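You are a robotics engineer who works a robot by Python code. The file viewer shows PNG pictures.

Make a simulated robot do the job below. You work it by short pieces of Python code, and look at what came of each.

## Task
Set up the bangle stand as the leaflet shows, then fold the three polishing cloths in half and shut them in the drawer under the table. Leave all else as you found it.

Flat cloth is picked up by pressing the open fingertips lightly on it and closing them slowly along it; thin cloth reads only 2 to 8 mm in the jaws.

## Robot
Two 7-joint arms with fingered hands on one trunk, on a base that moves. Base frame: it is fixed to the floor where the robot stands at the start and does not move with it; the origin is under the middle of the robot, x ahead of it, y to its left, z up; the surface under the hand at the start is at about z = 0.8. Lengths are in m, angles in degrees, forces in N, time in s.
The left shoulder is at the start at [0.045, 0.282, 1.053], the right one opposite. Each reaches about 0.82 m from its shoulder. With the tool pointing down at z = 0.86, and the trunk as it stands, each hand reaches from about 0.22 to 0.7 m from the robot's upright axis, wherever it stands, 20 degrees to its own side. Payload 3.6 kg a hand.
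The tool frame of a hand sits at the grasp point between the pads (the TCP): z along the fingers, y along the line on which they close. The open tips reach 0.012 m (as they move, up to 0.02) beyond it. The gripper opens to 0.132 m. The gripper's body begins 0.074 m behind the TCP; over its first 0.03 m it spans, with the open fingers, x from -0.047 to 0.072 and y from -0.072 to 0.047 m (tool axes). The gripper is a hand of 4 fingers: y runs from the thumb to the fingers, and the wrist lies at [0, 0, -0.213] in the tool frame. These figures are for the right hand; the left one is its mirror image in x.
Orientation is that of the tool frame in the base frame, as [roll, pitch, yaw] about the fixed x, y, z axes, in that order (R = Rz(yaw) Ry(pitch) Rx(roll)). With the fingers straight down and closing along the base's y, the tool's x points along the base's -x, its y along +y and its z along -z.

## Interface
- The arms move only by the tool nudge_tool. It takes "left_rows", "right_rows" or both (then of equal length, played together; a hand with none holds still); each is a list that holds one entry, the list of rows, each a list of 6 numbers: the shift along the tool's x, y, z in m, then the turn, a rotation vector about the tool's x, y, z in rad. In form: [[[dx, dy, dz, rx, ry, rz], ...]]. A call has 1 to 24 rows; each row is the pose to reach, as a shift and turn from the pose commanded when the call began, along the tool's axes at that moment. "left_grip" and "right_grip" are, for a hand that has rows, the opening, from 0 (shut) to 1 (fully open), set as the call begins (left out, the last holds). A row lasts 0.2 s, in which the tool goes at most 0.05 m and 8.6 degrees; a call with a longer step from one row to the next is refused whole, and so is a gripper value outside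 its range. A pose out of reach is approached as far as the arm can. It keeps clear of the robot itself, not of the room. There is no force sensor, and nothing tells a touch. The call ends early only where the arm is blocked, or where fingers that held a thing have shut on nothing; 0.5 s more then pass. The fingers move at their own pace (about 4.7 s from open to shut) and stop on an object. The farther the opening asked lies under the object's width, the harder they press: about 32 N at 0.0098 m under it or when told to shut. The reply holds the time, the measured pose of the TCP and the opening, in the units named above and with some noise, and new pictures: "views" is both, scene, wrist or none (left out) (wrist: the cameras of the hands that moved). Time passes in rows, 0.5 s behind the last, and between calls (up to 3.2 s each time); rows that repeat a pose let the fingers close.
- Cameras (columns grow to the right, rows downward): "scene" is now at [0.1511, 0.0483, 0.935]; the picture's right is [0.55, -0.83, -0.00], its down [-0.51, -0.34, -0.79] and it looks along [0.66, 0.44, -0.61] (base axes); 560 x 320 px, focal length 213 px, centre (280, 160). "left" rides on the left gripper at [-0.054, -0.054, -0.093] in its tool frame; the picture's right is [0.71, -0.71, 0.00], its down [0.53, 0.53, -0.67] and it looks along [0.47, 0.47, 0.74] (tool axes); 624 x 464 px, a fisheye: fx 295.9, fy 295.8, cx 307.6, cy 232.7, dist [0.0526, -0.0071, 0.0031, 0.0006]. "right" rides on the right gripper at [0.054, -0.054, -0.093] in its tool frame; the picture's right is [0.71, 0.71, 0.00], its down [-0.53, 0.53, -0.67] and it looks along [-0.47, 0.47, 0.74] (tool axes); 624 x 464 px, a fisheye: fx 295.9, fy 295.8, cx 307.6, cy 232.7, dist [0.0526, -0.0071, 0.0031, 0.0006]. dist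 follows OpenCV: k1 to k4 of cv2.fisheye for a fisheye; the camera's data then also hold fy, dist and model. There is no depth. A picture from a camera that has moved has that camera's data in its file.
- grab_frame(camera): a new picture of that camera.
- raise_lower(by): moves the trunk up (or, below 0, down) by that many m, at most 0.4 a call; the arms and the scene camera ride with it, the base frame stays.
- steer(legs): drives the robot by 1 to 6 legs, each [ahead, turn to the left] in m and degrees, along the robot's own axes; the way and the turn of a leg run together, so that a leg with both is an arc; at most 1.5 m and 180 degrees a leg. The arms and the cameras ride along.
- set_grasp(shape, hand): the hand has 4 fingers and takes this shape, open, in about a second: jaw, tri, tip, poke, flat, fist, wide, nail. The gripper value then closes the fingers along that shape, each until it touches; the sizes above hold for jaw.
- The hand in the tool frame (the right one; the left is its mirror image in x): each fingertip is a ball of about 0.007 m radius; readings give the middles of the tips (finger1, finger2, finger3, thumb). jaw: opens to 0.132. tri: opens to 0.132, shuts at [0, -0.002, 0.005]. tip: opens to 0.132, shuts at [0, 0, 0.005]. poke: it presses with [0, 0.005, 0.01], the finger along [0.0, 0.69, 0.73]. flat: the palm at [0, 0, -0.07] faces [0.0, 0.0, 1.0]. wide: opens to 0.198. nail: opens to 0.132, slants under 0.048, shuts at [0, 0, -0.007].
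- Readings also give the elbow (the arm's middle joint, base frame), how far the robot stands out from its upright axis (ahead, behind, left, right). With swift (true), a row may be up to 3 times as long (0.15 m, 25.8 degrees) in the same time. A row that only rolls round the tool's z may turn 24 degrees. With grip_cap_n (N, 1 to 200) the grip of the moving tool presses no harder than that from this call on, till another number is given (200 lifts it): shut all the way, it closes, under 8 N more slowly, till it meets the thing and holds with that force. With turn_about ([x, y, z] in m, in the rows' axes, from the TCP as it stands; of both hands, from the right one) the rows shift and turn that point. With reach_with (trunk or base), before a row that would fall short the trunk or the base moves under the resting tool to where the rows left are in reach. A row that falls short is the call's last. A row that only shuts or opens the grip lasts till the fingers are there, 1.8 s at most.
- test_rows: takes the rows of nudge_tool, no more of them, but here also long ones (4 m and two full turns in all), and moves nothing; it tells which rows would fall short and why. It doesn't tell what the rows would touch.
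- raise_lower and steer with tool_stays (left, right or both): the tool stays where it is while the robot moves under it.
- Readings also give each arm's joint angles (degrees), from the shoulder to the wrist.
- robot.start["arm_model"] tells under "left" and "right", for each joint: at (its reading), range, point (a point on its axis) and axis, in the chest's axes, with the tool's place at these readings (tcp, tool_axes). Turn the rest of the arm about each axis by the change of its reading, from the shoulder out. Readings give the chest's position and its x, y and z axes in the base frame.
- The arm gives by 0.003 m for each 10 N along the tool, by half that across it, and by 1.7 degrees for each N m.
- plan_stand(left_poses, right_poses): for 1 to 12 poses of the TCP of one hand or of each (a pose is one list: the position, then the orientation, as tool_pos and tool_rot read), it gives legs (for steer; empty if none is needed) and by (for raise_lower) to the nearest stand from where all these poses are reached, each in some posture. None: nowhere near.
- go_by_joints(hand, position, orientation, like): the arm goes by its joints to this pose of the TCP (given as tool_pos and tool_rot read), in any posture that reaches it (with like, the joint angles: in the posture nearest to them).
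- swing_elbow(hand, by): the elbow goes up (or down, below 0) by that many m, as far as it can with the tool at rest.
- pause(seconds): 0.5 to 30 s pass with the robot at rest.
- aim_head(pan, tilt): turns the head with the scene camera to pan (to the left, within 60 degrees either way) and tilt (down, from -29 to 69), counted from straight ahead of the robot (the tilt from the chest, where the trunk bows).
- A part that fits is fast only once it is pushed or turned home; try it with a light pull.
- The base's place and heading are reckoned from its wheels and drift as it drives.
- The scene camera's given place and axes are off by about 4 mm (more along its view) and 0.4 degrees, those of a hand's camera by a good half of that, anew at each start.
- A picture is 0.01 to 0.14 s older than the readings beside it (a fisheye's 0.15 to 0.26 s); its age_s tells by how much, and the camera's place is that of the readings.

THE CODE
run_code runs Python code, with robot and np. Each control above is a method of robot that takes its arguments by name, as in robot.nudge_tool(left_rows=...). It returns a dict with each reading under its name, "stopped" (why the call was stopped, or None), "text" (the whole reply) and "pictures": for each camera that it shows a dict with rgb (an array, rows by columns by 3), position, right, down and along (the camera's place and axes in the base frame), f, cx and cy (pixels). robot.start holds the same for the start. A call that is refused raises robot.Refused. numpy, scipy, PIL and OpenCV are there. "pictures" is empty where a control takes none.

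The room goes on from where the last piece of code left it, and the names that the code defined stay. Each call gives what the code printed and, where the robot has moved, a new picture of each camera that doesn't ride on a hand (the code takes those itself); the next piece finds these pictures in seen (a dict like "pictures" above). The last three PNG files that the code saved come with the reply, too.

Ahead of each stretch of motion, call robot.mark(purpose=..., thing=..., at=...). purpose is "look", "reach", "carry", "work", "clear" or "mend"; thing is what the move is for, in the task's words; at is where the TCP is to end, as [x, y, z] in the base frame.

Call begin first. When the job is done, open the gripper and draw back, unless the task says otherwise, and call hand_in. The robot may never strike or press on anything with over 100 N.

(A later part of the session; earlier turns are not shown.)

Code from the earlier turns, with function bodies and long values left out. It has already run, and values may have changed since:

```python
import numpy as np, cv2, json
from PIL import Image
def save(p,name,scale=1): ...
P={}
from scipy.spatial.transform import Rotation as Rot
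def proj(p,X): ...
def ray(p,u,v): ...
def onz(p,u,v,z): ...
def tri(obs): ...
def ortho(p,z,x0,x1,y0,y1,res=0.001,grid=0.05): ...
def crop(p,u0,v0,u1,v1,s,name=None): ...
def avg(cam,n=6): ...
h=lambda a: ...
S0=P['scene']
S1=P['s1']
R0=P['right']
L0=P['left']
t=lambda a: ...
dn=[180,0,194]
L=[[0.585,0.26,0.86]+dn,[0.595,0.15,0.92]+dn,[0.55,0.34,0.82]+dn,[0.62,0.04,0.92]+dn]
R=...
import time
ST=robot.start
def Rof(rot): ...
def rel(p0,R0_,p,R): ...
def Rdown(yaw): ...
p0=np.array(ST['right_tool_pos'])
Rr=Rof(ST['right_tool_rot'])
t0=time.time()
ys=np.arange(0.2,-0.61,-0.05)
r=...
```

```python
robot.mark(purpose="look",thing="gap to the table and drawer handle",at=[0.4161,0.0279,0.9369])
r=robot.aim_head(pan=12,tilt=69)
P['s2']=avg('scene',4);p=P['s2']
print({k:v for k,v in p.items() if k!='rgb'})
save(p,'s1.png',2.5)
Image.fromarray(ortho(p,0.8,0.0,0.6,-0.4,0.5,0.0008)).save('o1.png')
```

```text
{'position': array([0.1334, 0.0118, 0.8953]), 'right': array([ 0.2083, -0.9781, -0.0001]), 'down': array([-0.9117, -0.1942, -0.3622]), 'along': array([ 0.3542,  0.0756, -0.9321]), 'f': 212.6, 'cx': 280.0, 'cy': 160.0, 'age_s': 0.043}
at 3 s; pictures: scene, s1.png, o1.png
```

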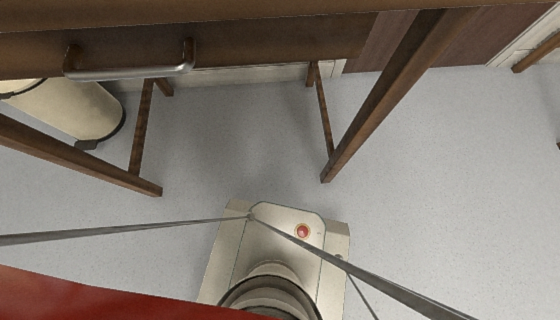

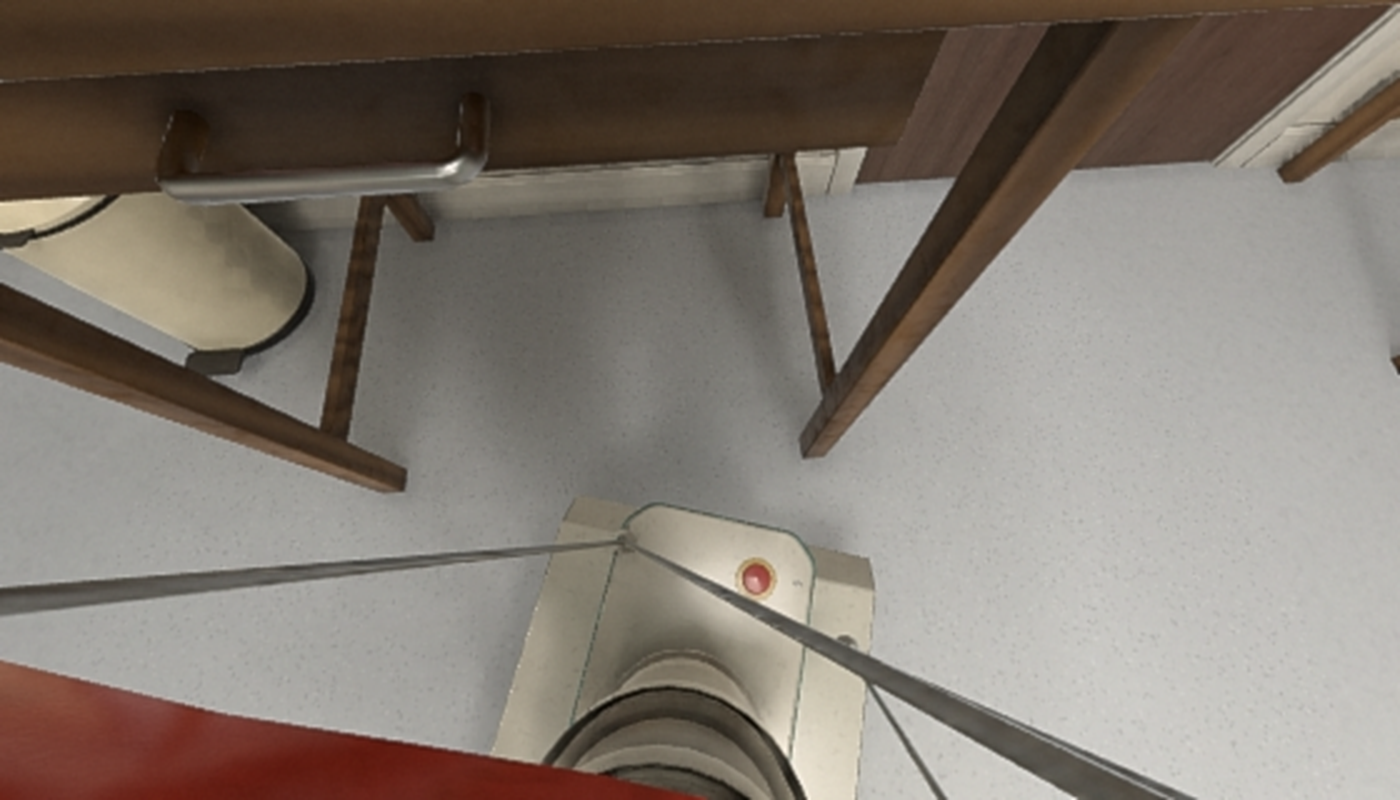

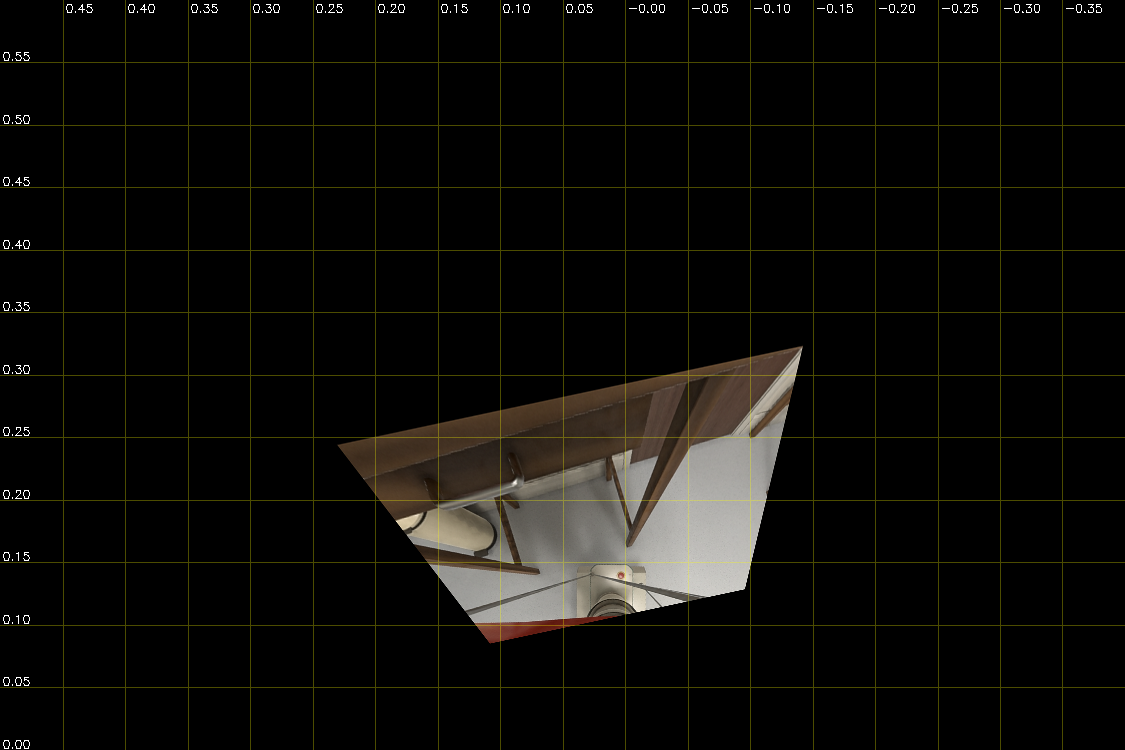

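```python
S2=P['s2'];q=lambda a:a/2.5-0.3
TH=np.radians(14.0)
def uv(X): X=np.asarray(X);return np.array([X[0]*np.cos(TH)+X[1]*np.sin(TH),-X[0]*np.sin(TH)+X[1]*np.cos(TH),*X[2:]])
for n,(a,b) in dict(Rfoot_l=(805,458),Rfoot_r=(824,456),Rfoot_lb=(801,440),Lfoot_r=(404,490),Lfoot_rb=(406,470),RB=(772,217),LB=(425,241)).items():
    X=onz(S2,q(a),q(b),0);print(n,X,uv(X))
for z in (0.05,0.1,0.15,0.2,0.25,0.3):
    print(z,[onz(S2,q(a),q(b),z)[:2] for a,b in [(575,498),(868,560),(874,590),(655,503),(783,530)]])
for n,o in dict(hL=[(S2,q(172),q(188)),(S0,h(378),h(403))],hR=[(S2,q(472),q(170)),(S0,h(548),h(440))],hRroot=[(S2,q(474),q(108)),(S0,h(568),h(402))],dRB=[(S2,q(898),q(144)),(S0,h(884),h(511))],Lfoot=[(S2,q(404),q(490)),(S0,h(362),h(601))]).items():
    X,e=tri(o);print(n,X,uv(X),e)
Image.fromarray(ortho(S2,0.0,-0.2,1.2,-0.7,0.9,0.0015,0.1)).save('o1.png')
Image.fromarray(ortho(S0,0.802,0.1,1.0,-0.3,0.85,0.001,0.05)).save('o2.png')
```

```text
Rfoot_l [ 0.4071 -0.1147  0.    ] [ 0.3672 -0.2097  0.    ]
Rfoot_r [ 0.4175 -0.1464  0.    ] [ 0.3697 -0.2431  0.    ]
Rfoot_lb [ 0.4379 -0.1033  0.    ] [ 0.4    -0.2061  0.    ]
Lfoot_r [0.2099 0.543  0.    ] [0.335  0.4761 0.    ]
Lfoot_rb [0.243  0.5537 0.    ] [0.3698 0.4785 0.    ]
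RB [0.9071 0.0247 0.    ] [ 0.8861 -0.1955  0.    ]
LB [0.6991 0.7094 0.    ] [0.85   0.5192 0.    ]
0.05 [array([0.2503, 0.2417]), array([ 0.2525, -0.2241]), array([ 0.211, -0.237]), array([0.2691, 0.1151]), array([ 0.2699, -0.0901])]
0.1 [array([0.2434, 0.2281]), array([ 0.2454, -0.2101]), array([ 0.2065, -0.2223]), array([0.2611, 0.109 ]), array([ 0.2618, -0.0841])]
0.15 [array([0.2365, 0.2145]), array([ 0.2384, -0.1962]), array([ 0.2019, -0.2076]), array([0.2531, 0.1029]), array([ 0.2537, -0.078 ])]
0.2 [array([0.2296, 0.2009]), array([ 0.2313, -0.1822]), array([ 0.1973, -0.1929]), array([0.2451, 0.0968]), array([ 0.2457, -0.072 ])]
0.25 [array([0.2227, 0.1873]), array([ 0.2243, -0.1683]), array([ 0.1927, -0.1782]), array([0.237 , 0.0907]), array([ 0.2376, -0.066 ])]
0.3 [array([0.2157, 0.1737]), array([ 0.2173, -0.1543]), array([ 0.1881, -0.1634]), array([0.229 , 0.0846]), array([ 0.2295, -0.06  ])]
hL [0.2327 0.2314 0.742 ] [0.2818 0.1683 0.742 ] [[-0.5, 0.3], [0.4, -0.2]]
hR [0.2765 0.139  0.7263] [0.302  0.068  0.7263] [[-0.8, 0.6], [0.8, -0.3]]
hRroot [0.2969 0.1395 0.7393] [0.3218 0.0635 0.7393] [[0.0, -0.1], [-0.1, 0.0]]
dRB [ 0.3584 -0.0376  0.6994] [ 0.3386 -0.1232  0.6994] [[-0.6, 0.3], [0.7, -0.1]]
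Lfoot [0.2045 0.5278 0.0285] [0.3262 0.4626 0.0285] [[-0.7, 0.6], [0.9, -0.4]]
at 3 s; pictures: o1.png, o2.png
```

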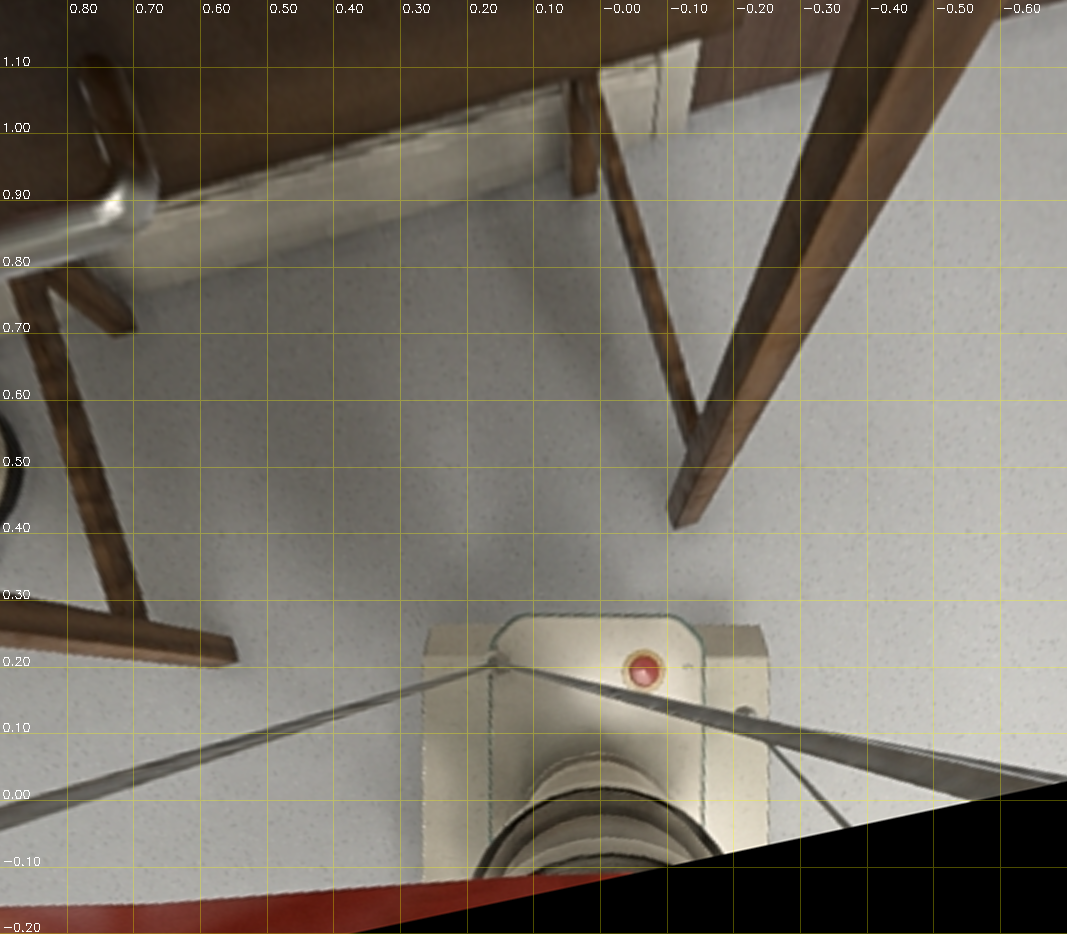

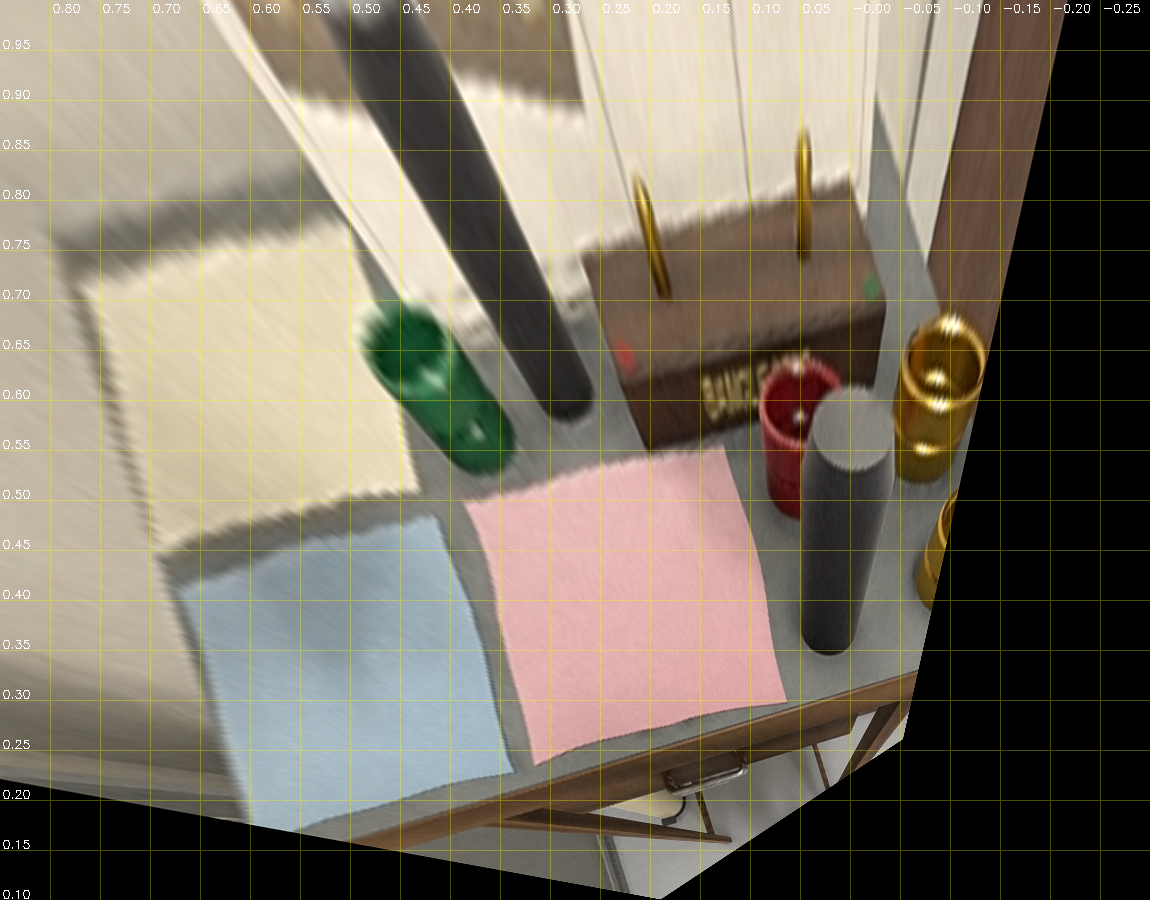

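```python
from scipy.optimize import least_squares
from scipy.ndimage import map_coordinates, gaussian_filter
from scipy.interpolate import CubicSpline, PchipInterpolator
from scipy.spatial.transform import Slerp
def circ(c,r,a0=0,a1=360,n=72):
    a=np.radians(np.linspace(a0,a1,n));return np.stack([c[0]+r*np.cos(a),c[1]+r*np.sin(a),np.full(n,c[2])],-1)
def overlay(p,curves,box=None,s=4,name=None,gamma=1.0):
    H,W=p['rgb'].shape[:2]
    u0,v0,u1,v1=box or (0,0,W,H)
    im=crop(p,u0,v0,u1,v1,s)
    if gamma!=1: im=(255*(im/255.)**gamma).astype(np.uint8)
    im=np.ascontiguousarray(im)
    for c in curves:
        w=(proj(p,np.atleast_2d(c))-[u0,v0]+0.5)*s-0.5
        for a in w:
            if np.all(np.isfinite(a)): cv2.circle(im,(int(round(a[0]*4)),int(round(a[1]*4))),4 if len(w)>1 else 12,(0,255,255),-1,cv2.LINE_AA,2)
    if name: Image.fromarray(im).save(name)
    return im
def fitc(p,pts,z):
    X=np.array([onz(p,u,v,z) for u,v in pts])
    f=least_squares(lambda k:np.hypot(X[:,0]-k[0],X[:,1]-k[1])-k[2],[X[:,0].mean(),X[:,1].mean(),0.03]);return f.x
for z in (0.862,0.868,0.874):
    print(z,fitc(R0,[(h(636),h(158)),(h(783),h(158)),(h(710),h(87)),(h(710),h(229))],z))
for z in (0.822,0.826):
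    print('red',z,fitc(R0,[(h(422),h(398)),(h(576),h(398)),(h(500),h(464)),(h(500),h(334))],z))
crop(R0,290,15,410,135,8,'c1.png')
crop(R0,195,145,305,245,8,'c2.png')
crop(S1,270,215,490,320,6,'c3.png')
```

```text
0.862 [0.3695 0.0193 0.0206]
0.868 [0.3692 0.0177 0.0199]
0.874 [0.369  0.0161 0.0192]
red 0.822 [0.5036 0.0431 0.0346]
red 0.826 [0.5009 0.0418 0.0339]
at 3 s; pictures: c1.png, c2.png, c3.png
```

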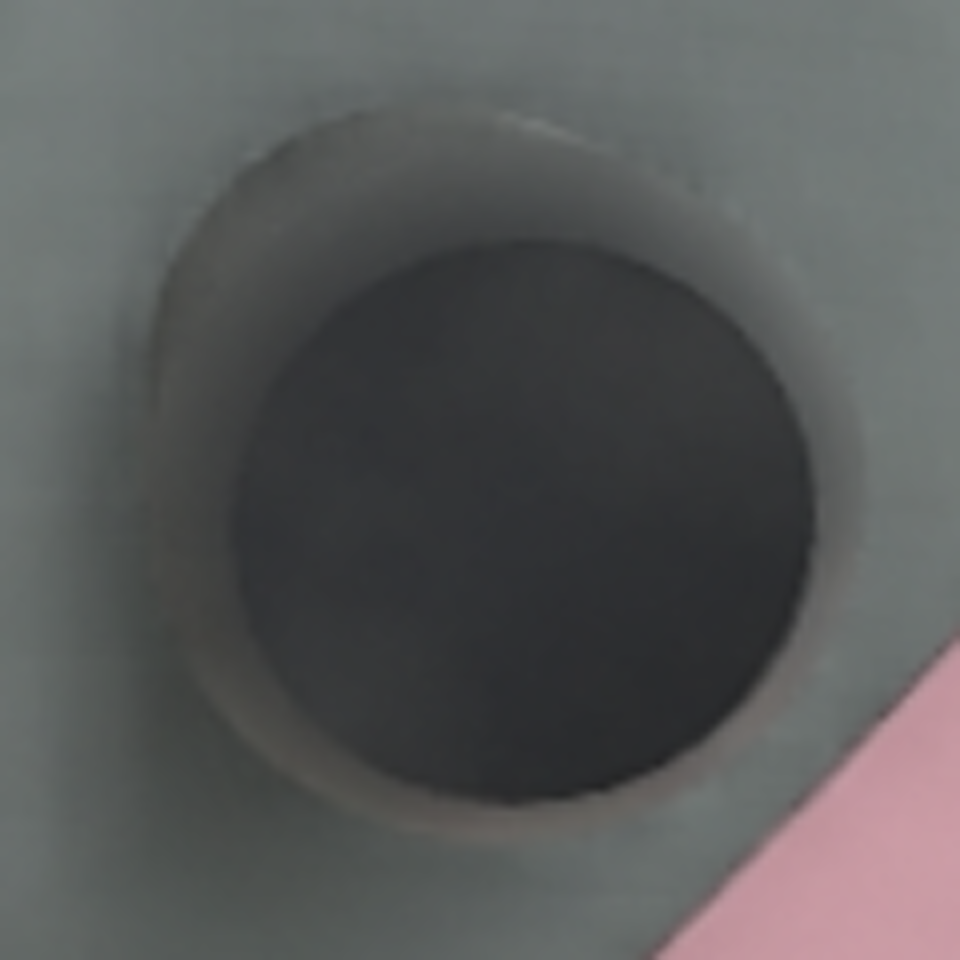

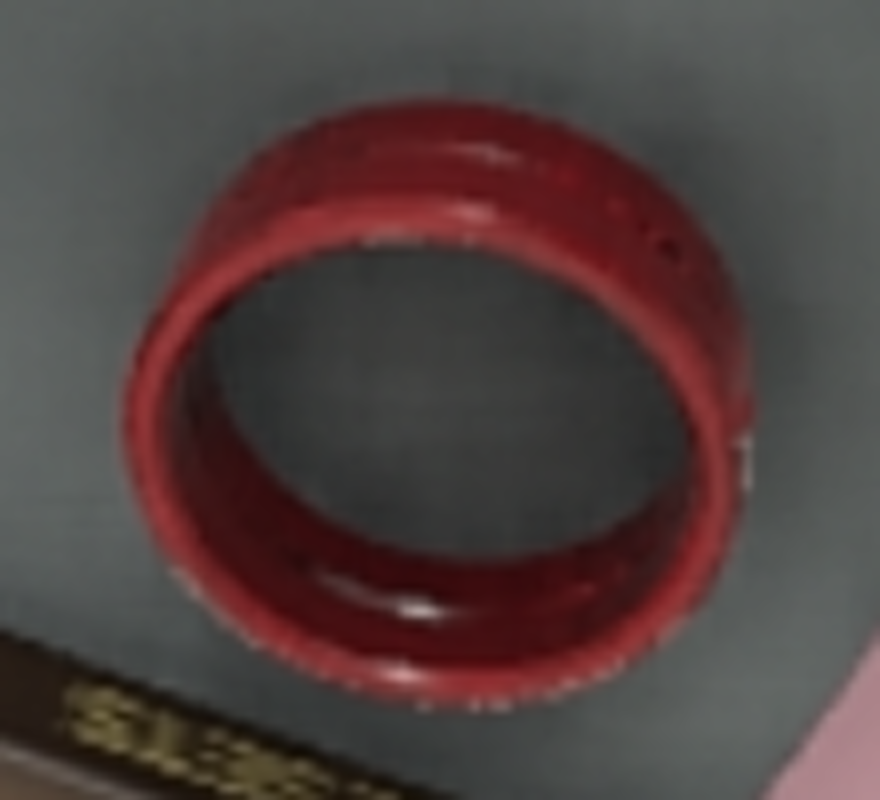

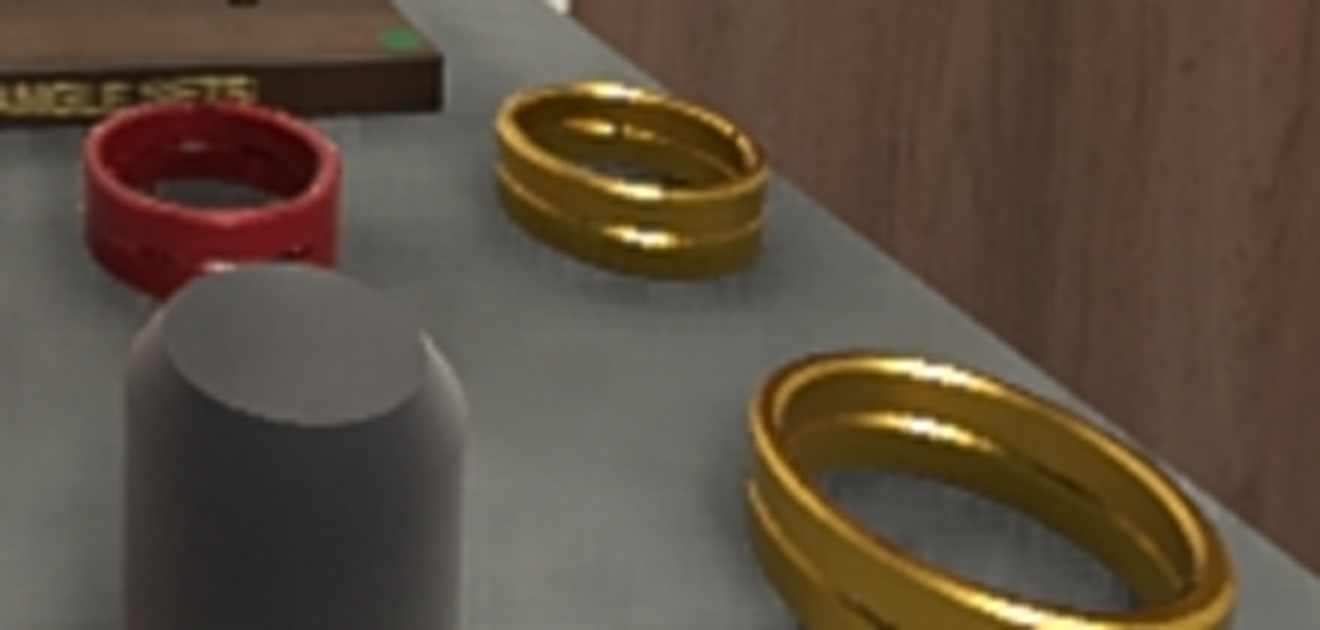

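```python
CMD={'left':(np.array(ST['left_tool_pos']),Rof(ST['left_tool_rot'])),'right':(np.array(ST['right_tool_pos']),Rof(ST['right_tool_rot']))}
LAST={'r':ST}
def yawof(R): return (np.degrees(np.arctan2(R[1,0],R[0,0]))+360)%360-180
def mkpath(p0,R0_,pts,R1=None,v=0.04,w=7.5,n=None,rspan=(0,1),rotvec=None,ease=True):
    """smooth path through pts; returns list of (p,R)"""
    Pn=np.array([p0]+[np.array(a,float) for a in pts]);d=np.linalg.norm(np.diff(Pn,axis=0),axis=1)+1e-6
    s=np.r_[0,np.cumsum(d)];f=PchipInterpolator(s,Pn)
    ss=np.linspace(0,s[-1],400);Q=f(ss);al=np.r_[0,np.cumsum(np.linalg.norm(np.diff(Q,axis=0),axis=1)+1e-9)];Lg=al[-1]
    rv=np.zeros(3) if R1 is None else Rot.from_matrix(R1@R0_.T).as_rotvec()
    if rotvec is not None: rv=np.array(rotvec)
    ang=np.degrees(np.linalg.norm(rv))/(rspan[1]-rspan[0])
    def prof(n):
        k=np.arange(n)+0.5;ra=min(3.0,n/2.0) if ease else 1e-6
        sp=np.minimum(1,np.minimum(k+0.3,n-k+0.1)/ra) if ease else np.ones(n)
        return np.cumsum(sp)/sp.sum()
    if n is None:
        n=1
        while True:
            tt=np.diff(np.r_[0,prof(n)]).max()
            if tt*Lg<=v and tt*ang<=w: break
            n+=1
    out=[]
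    for tt in prof(n):
        pp=np.array([np.interp(tt*Lg,al,Q[:,i]) for i in range(3)])
        a=np.clip((tt-rspan[0])/(rspan[1]-rspan[0]),0,1)
        out.append((pp,Rot.from_rotvec(rv*a).as_matrix()@R0_))
    return out
def rows_of(hand,path):
    p0,R0_=CMD[hand];return [[[float(a) for a in rel(p0,R0_,p,R)] for p,R in path]]
def show(r,hands=('left','right')):
    for hd in hands:
        e=np.array(r[hd+'_tool_pos'])-CMD[hd][0];er=np.degrees(Rot.from_matrix(Rof(r[hd+'_tool_rot'])@CMD[hd][1].T).as_rotvec())
        print(hd,r[hd+'_tool_pos'],r[hd+'_tool_rot'],'err mm',np.round(e*1000,1),'deg',np.round(er,1),'grip',r[hd+'_grip_width'],'q',r[hd+'_joint angles'])
    print('  t',r['clock'],'stopped',r['stopped'])
def sync(r,hands=('left','right')):
    for hd in hands: CMD[hd]=(np.array(r[hd+'_tool_pos']),Rof(r[hd+'_tool_rot']))
def test(left=None,right=None):
    kw={}
    n=max(len(a) for a in (left,right) if a)
    for hd,pa in (('left',left),('right',right)):
        if pa:
            pa=pa+[pa[-1]]*(n-len(pa))
            if n>24: pa=[pa[int(i)] for i in np.round(np.linspace(0,n-1,24))]
            kw[hd+'_rows']=rows_of(hd,pa)
    T=robot.test_rows(**kw)['text'];ok='every row is in reach' in T
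    if not ok: print(T)
    return ok
def play(left=None,right=None,lg=None,rg=None,quiet=False,**kw0):
    n=max(len(a) for a in (left,right) if a)
    pas={hd:pa+[pa[-1]]*(n-len(pa)) for hd,pa in (('left',left),('right',right)) if pa}
    nch=int(np.ceil(n/24));sz=int(np.ceil(n/nch))
    for i in range(0,n,sz):
        kw=dict(kw0)
        for hd,pa in pas.items(): kw[hd+'_rows']=rows_of(hd,pa[i:i+sz])
        if i==0:
            if lg is not None: kw['left_grip']=float(np.clip(lg/0.132,0,1))
            if rg is not None: kw['right_grip']=float(np.clip(rg/0.132,0,1))
        r=robot.nudge_tool(**kw);LAST['r']=r
        for hd,pa in pas.items(): CMD[hd]=pa[i:i+sz][-1]
        if r['stopped']:
            print('STOPPED',r['text']);break
    if not quiet: show(r,list(pas))
    return r
def pth(hand,pts,R1=None,**k): return mkpath(CMD[hand][0],CMD[hand][1],pts,R1,**k)
def hold(hand,n=1): return [CMD[hand]]*n
robot.mark(purpose="reach",thing="near post",at=[0.369,0.018,0.885])
robot.aim_head(pan=12,tilt=22)
pa=pth('right',[[0.385,0.021,0.918],[0.369,0.018,0.885]],Rdown(0),v=0.02)
print(len(pa),test(right=pa))
r=play(right=pa,rg=0.085)
print(r['text'])
P['ra1']=avg('right',4);P['s3']=avg('scene',4)
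save(P['ra1'],'c1.png',2);save(P['s3'],'c2.png',2.5)
```

```text
7 True
right [0.3688, 0.018, 0.8869] [-179.8, 0.0, -179.8] err mm [-0.2  0.   1.9] deg [-0.2 -0.   0.2] grip 0.0846 q [95.3, 23.3, -69.8, 100.4, 93.0, -93.0, 6.1]
  t 7.2 stopped None
clock: 7.2
left_tool_pos: [0.3379, 0.4176, 0.9294]
left_tool_rot: [-180.0, 0.1, -179.6]
left_grip_width: 0.1318
left_shape: jaw
left_fingertips: [[-0.0732, 0.0005, 0.0051], [-0.0007, 0.0736, 0.0055], [0.0736, 0.0, 0.0053], [-0.0003, -0.0728, 0.0054]]
left_joint angles: [28.3, 95.0, -7.9, 124.0, 103.3, -98.7, 132.5]
left_elbow: [0.107, 0.5869, 1.0929]
right_tool_pos: [0.3688, 0.018, 0.8869]
right_tool_rot: [-179.8, 0.0, -179.8]
right_grip_width: 0.0846
right_shape: jaw
right_fingertips: [[0.0486, 0.0004, 0.0047], [0.0001, 0.0489, 0.0049], [-0.0492, 0.0002, 0.0047], [0.0002, -0.0492, 0.0045]]
right_joint angles: [95.3, 23.3, -69.8, 100.4, 93.0, -93.0, 6.1]
right_elbow: [0.3701, -0.27, 1.0861]
right joints allow a turn about the tool's z of: [200.0, -170.0]
trunk travel left (down, up): [-0.329, 0.347]
robot x, y, heading: [-0.0019, -0.0013, -0.3]
stands out: [0.44, 0.25, 0.66, 0.35]
chest position: [0.0167, -0.0, 1.0514]
chest axes: [[0.9971, 0.0, -0.0762], [0.0, 1.0, -0.0001], [0.0762, 0.0001, 0.9971]]
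head pan, tilt: [12.0, 22.0]
at 7 s; pictures: scene, c1.png, c2.png
```

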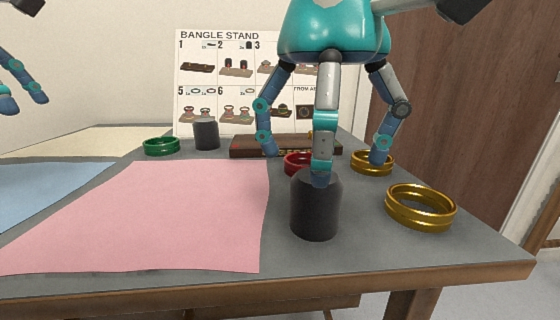

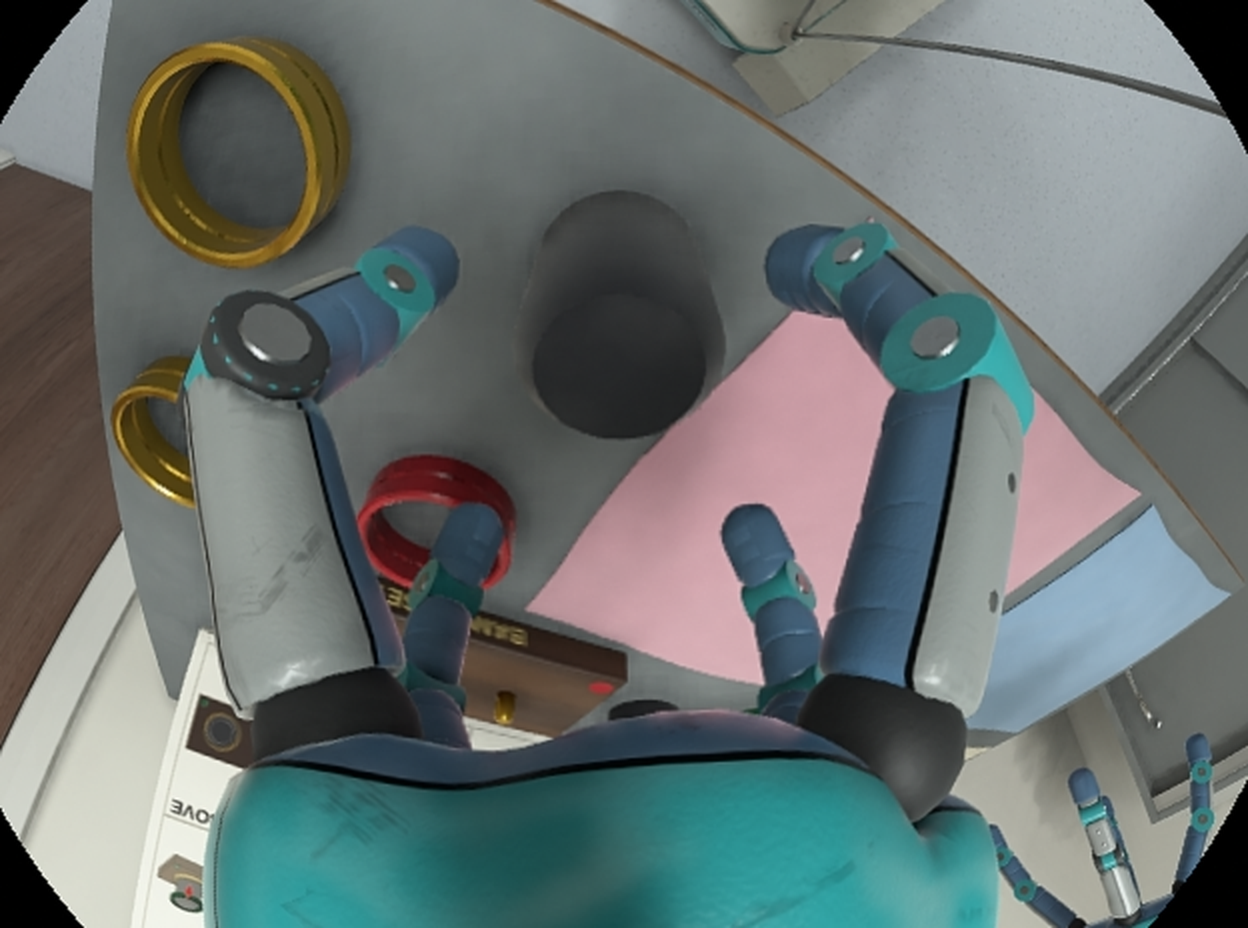

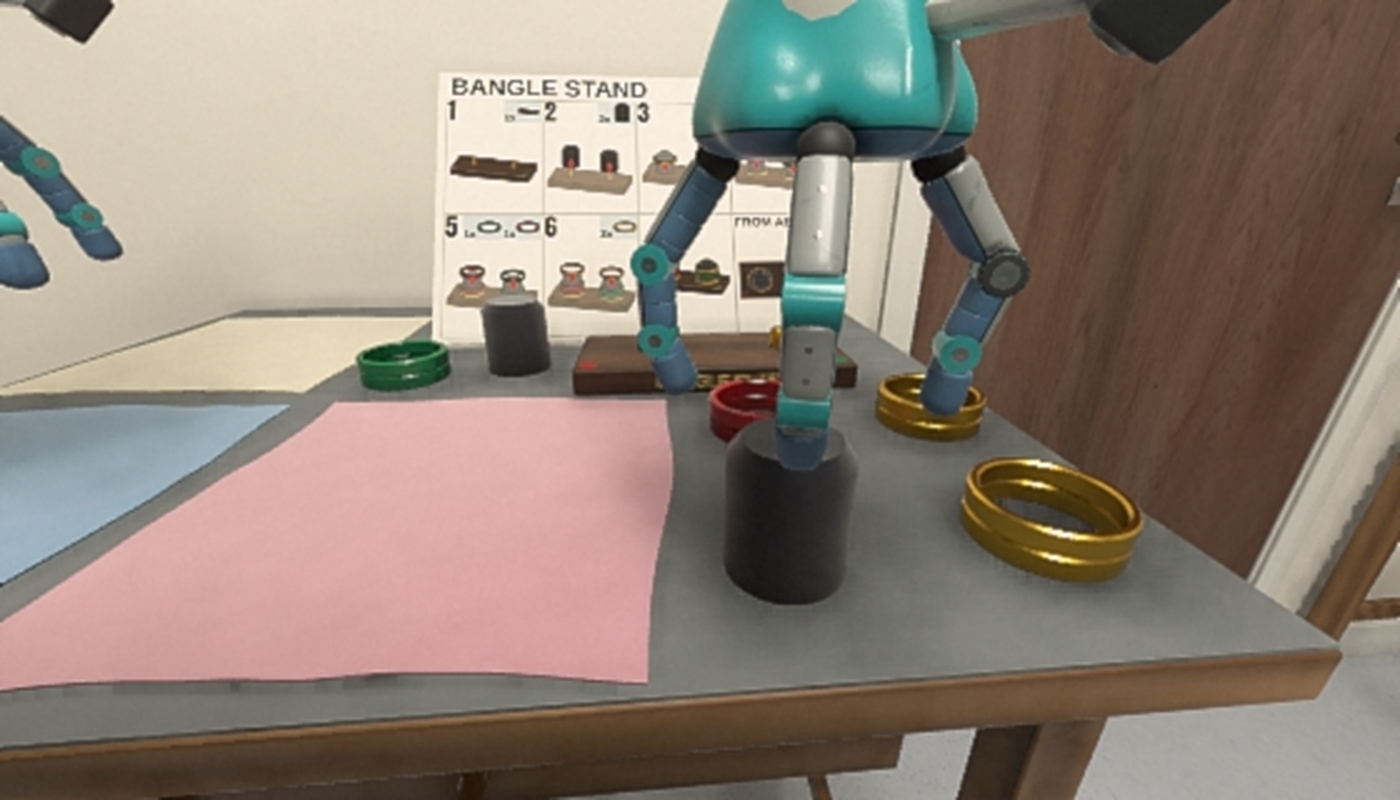

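```python
def edges(p,curve,k=3.0,minc=2.0,sig=0.7):
    im=gaussian_filter(p['rgb'].astype(float),(sig,sig,0))
    w=proj(p,curve);tg=np.gradient(w,axis=0);tg/=np.linalg.norm(tg,axis=1)[:,None]+1e-9;nr=np.stack([tg[:,1],-tg[:,0]],-1)
    ts=np.arange(-k,k+.01,0.125);out=[]
    for a,n_,t_ in zip(w,nr,tg):
        if not np.all(np.isfinite(a)) or not(3<a[0]<im.shape[1]-4 and 3<a[1]<im.shape[0]-4): continue
        pr=0
        for o in (-1,0,1):
            Q=a+ts[:,None]*n_+o*t_
            pr=pr+np.stack([map_coordinates(im[...,c],[Q[:,1],Q[:,0]],order=1) for c in range(3)],-1)/3
        g=np.linalg.norm(np.gradient(gaussian_filter(pr,(3,0),mode='nearest'),axis=0),axis=1)*8
        i=np.argmax(g)
        if 1<i<len(ts)-2 and g[i]>minc:
            out.append(a+ts[i]*n_)
    return np.array(out)
def rays(p,E): return np.array([ray(p,u,v) for u,v in E])
def circres(p,D,c,r):
    X=p['position']+D*((c[2]-p['position'][2])/D[:,2])[:,None]
    return np.hypot(X[:,0]-c[0],X[:,1]-c[1])-r
def fitcircle(p,c,r,arcs=((0,360),),k=3,fixr=False,it=3,minc=2.0):
    c=np.array(c,float)
    for i in range(it):
        E=np.vstack([e for e in [edges(p,circ(c,r,a,b,max(8,int((b-a)/4))),k if i==0 else min(k,2),minc) for a,b in arcs] if len(e)]);D=rays(p,E)
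        f=least_squares(lambda x:circres(p,D,[x[0],x[1],c[2]],r if fixr else x[2])*1000,[c[0],c[1],r],loss='soft_l1',f_scale=0.2)
        c=np.array([f.x[0],f.x[1],c[2]]);r=r if fixr else f.x[2]
    return c,r,np.median(np.abs(f.fun)),len(E),D
obs=[]
for p in (R0,P['ra1']):
    c,r_,e,n,D=fitcircle(p,[0.369,0.018,0.866],0.02,k=6);print(c,r_,e,n);obs.append((p,D))
f=least_squares(lambda x:np.concatenate([circres(p,D,x[:3],x[3]) for p,D in obs])*1000,[0.369,0.018,0.866,0.02],loss='soft_l1',f_scale=0.2);print(f.x,np.median(abs(f.fun)))
cA=f.x
overlay(P['ra1'],[circ(cA[:3],cA[3]),circ([cA[0],cA[1],0.801],0.026),circ([cA[0],cA[1],cA[2]-0.01],0.026)],(240,80,380,235),6,'c1.png',0.7)
print(tri([(R0,h(576),h(495)),(P['ra1'],h(527),h(609))]))
print(tri([(R0,h(1153),h(383)),(P['ra1'],h(1141),h(493))]))
print(tri([(R0,h(648),h(582)),(P['ra1'],h(602),h(688))]))
```

```text
[0.3695 0.0188 0.866 ] 0.02010441622073201 0.06273010793298416 90
[0.3669 0.0173 0.866 ] 0.019807761650064103 0.12068399034549475 78
[0.3698 0.0205 0.8594 0.0209] 0.09580342664160246
(array([0.5381, 0.1193, 0.7984]), [[0.4, 0.1], [-0.4, -0.2]])
(array([0.2348, 0.3014, 0.7986]), [[0.2, -0.0], [-0.2, -0.0]])
(array([0.5454, 0.1836, 0.8195]), [[0.4, 0.1], [-0.4, -0.1]])
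at 7 s; pictures: c1.png
```

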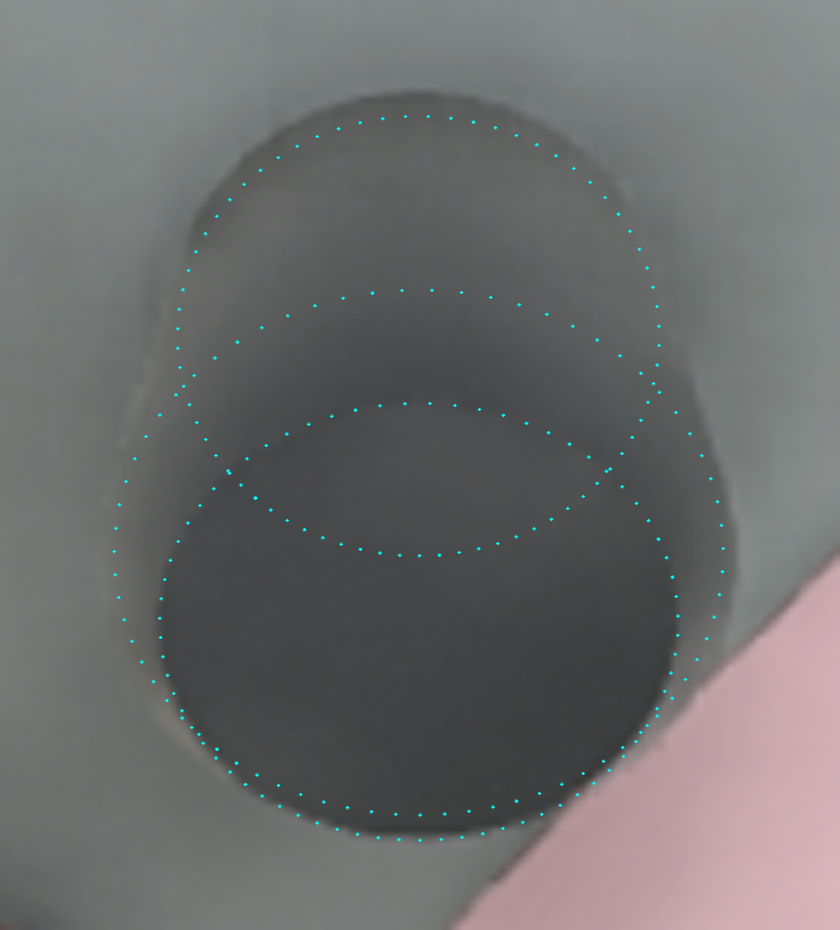

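```python
robot.mark(purpose="reach",thing="near post",at=[0.3697,0.020,0.834])
r=play(right=pth('right',[[0.3697,0.020,0.834]],v=0.02),rg=0.070)
P['ra2']=avg('right',4);P['s4']=avg('scene',4);T_ra2=r
c,r_,e,n,D=fitcircle(P['ra2'],cA[:3],cA[3],k=6);print(c,r_,e,n);obs.append((P['ra2'],D))
f=least_squares(lambda x:np.concatenate([circres(p,D,x[:3],x[3]) for p,D in obs[1:]])*1000,cA,loss='soft_l1',f_scale=0.2);print(f.x,np.median(abs(f.fun)))
if np.hypot(*(c[:2]-[0.3697,0.02]))<0.005:
    r=play(right=hold('right',1),rg=0.0)
    print(r['right_fingertips'])
    P['ra3']=avg('right',4);T_ra3=r
    c,r_,e,n,D=fitcircle(P['ra3'],cA[:3],cA[3],k=8);print(c,r_,e,n)
    save(P['ra3'],'c1.png',2)
```

```text
right [0.3687, 0.0196, 0.8352] [-179.8, 0.0, -179.8] err mm [-1.  -0.4  1.2] deg [-0.2 -0.   0.2] grip 0.0686 q [90.7, 21.5, -73.9, 100.2, 87.4, -89.3, 6.1]
  t 8.5 stopped None
[0.3681 0.0195 0.8594] 0.020444162621380203 0.08904244979244386 86
[0.3715 0.0225 0.8551 0.0217] 0.21601934743032888
right [0.3689, 0.0195, 0.8352] [-179.8, 0.0, -179.8] err mm [-0.8 -0.5  1.2] deg [-0.2 -0.   0.2] grip 0.0476 q [90.7, 21.6, -73.9, 100.2, 87.4, -89.3, 6.1]
  t 10.2 stopped None
[[0.0296, 0.0001, 0.0036], [-0.001, 0.0312, 0.005], [-0.0303, -0.0002, 0.0042], [0.0001, -0.0282, 0.0043]]
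[0.37   0.0211 0.8594] 0.020871226817676593 0.15915807810643057 82
at 10 s; pictures: scene, c1.png
```

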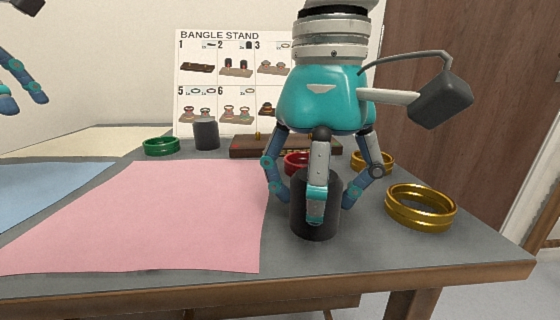

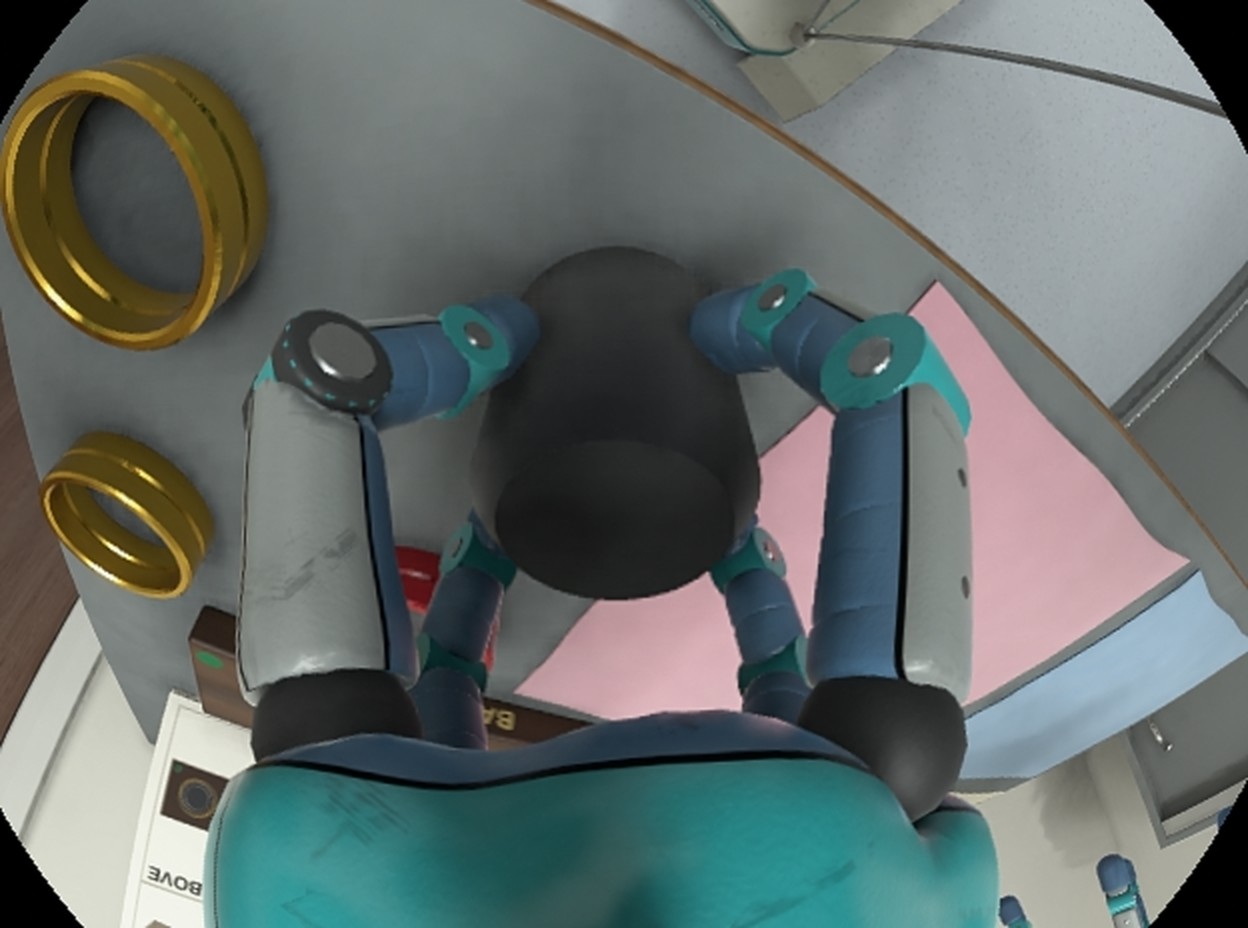

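```python
a=overlay(P['ra2'],[circ([0.3681,0.0195,0.8594],0.02044)],(220,110,400,310),5,None,0.6)
b=overlay(P['ra3'],[circ([0.37,0.0211,0.8594],0.02087)],(220,110,400,310),5,None,0.6)
Image.fromarray(np.hstack([a,b])).save('c1.png')
P['s5']=avg('scene',4)
a=crop(P['s4'],250,120,400,250,6);b=crop(P['s5'],250,120,400,250,6)
Image.fromarray(np.hstack([a,b])).save('c2.png')
for k in ('ra1','ra2','ra3'): print(k,P[k]['position'],P[k]['along'])
```

```text
ra1 [ 0.3152 -0.035   0.9803] [ 0.472   0.4704 -0.7456]
ra2 [ 0.3149 -0.0333  0.9287] [ 0.4714  0.4709 -0.7457]
ra3 [ 0.3151 -0.0334  0.9287] [ 0.4717  0.4706 -0.7457]
at 10 s; pictures: c1.png, c2.png
```

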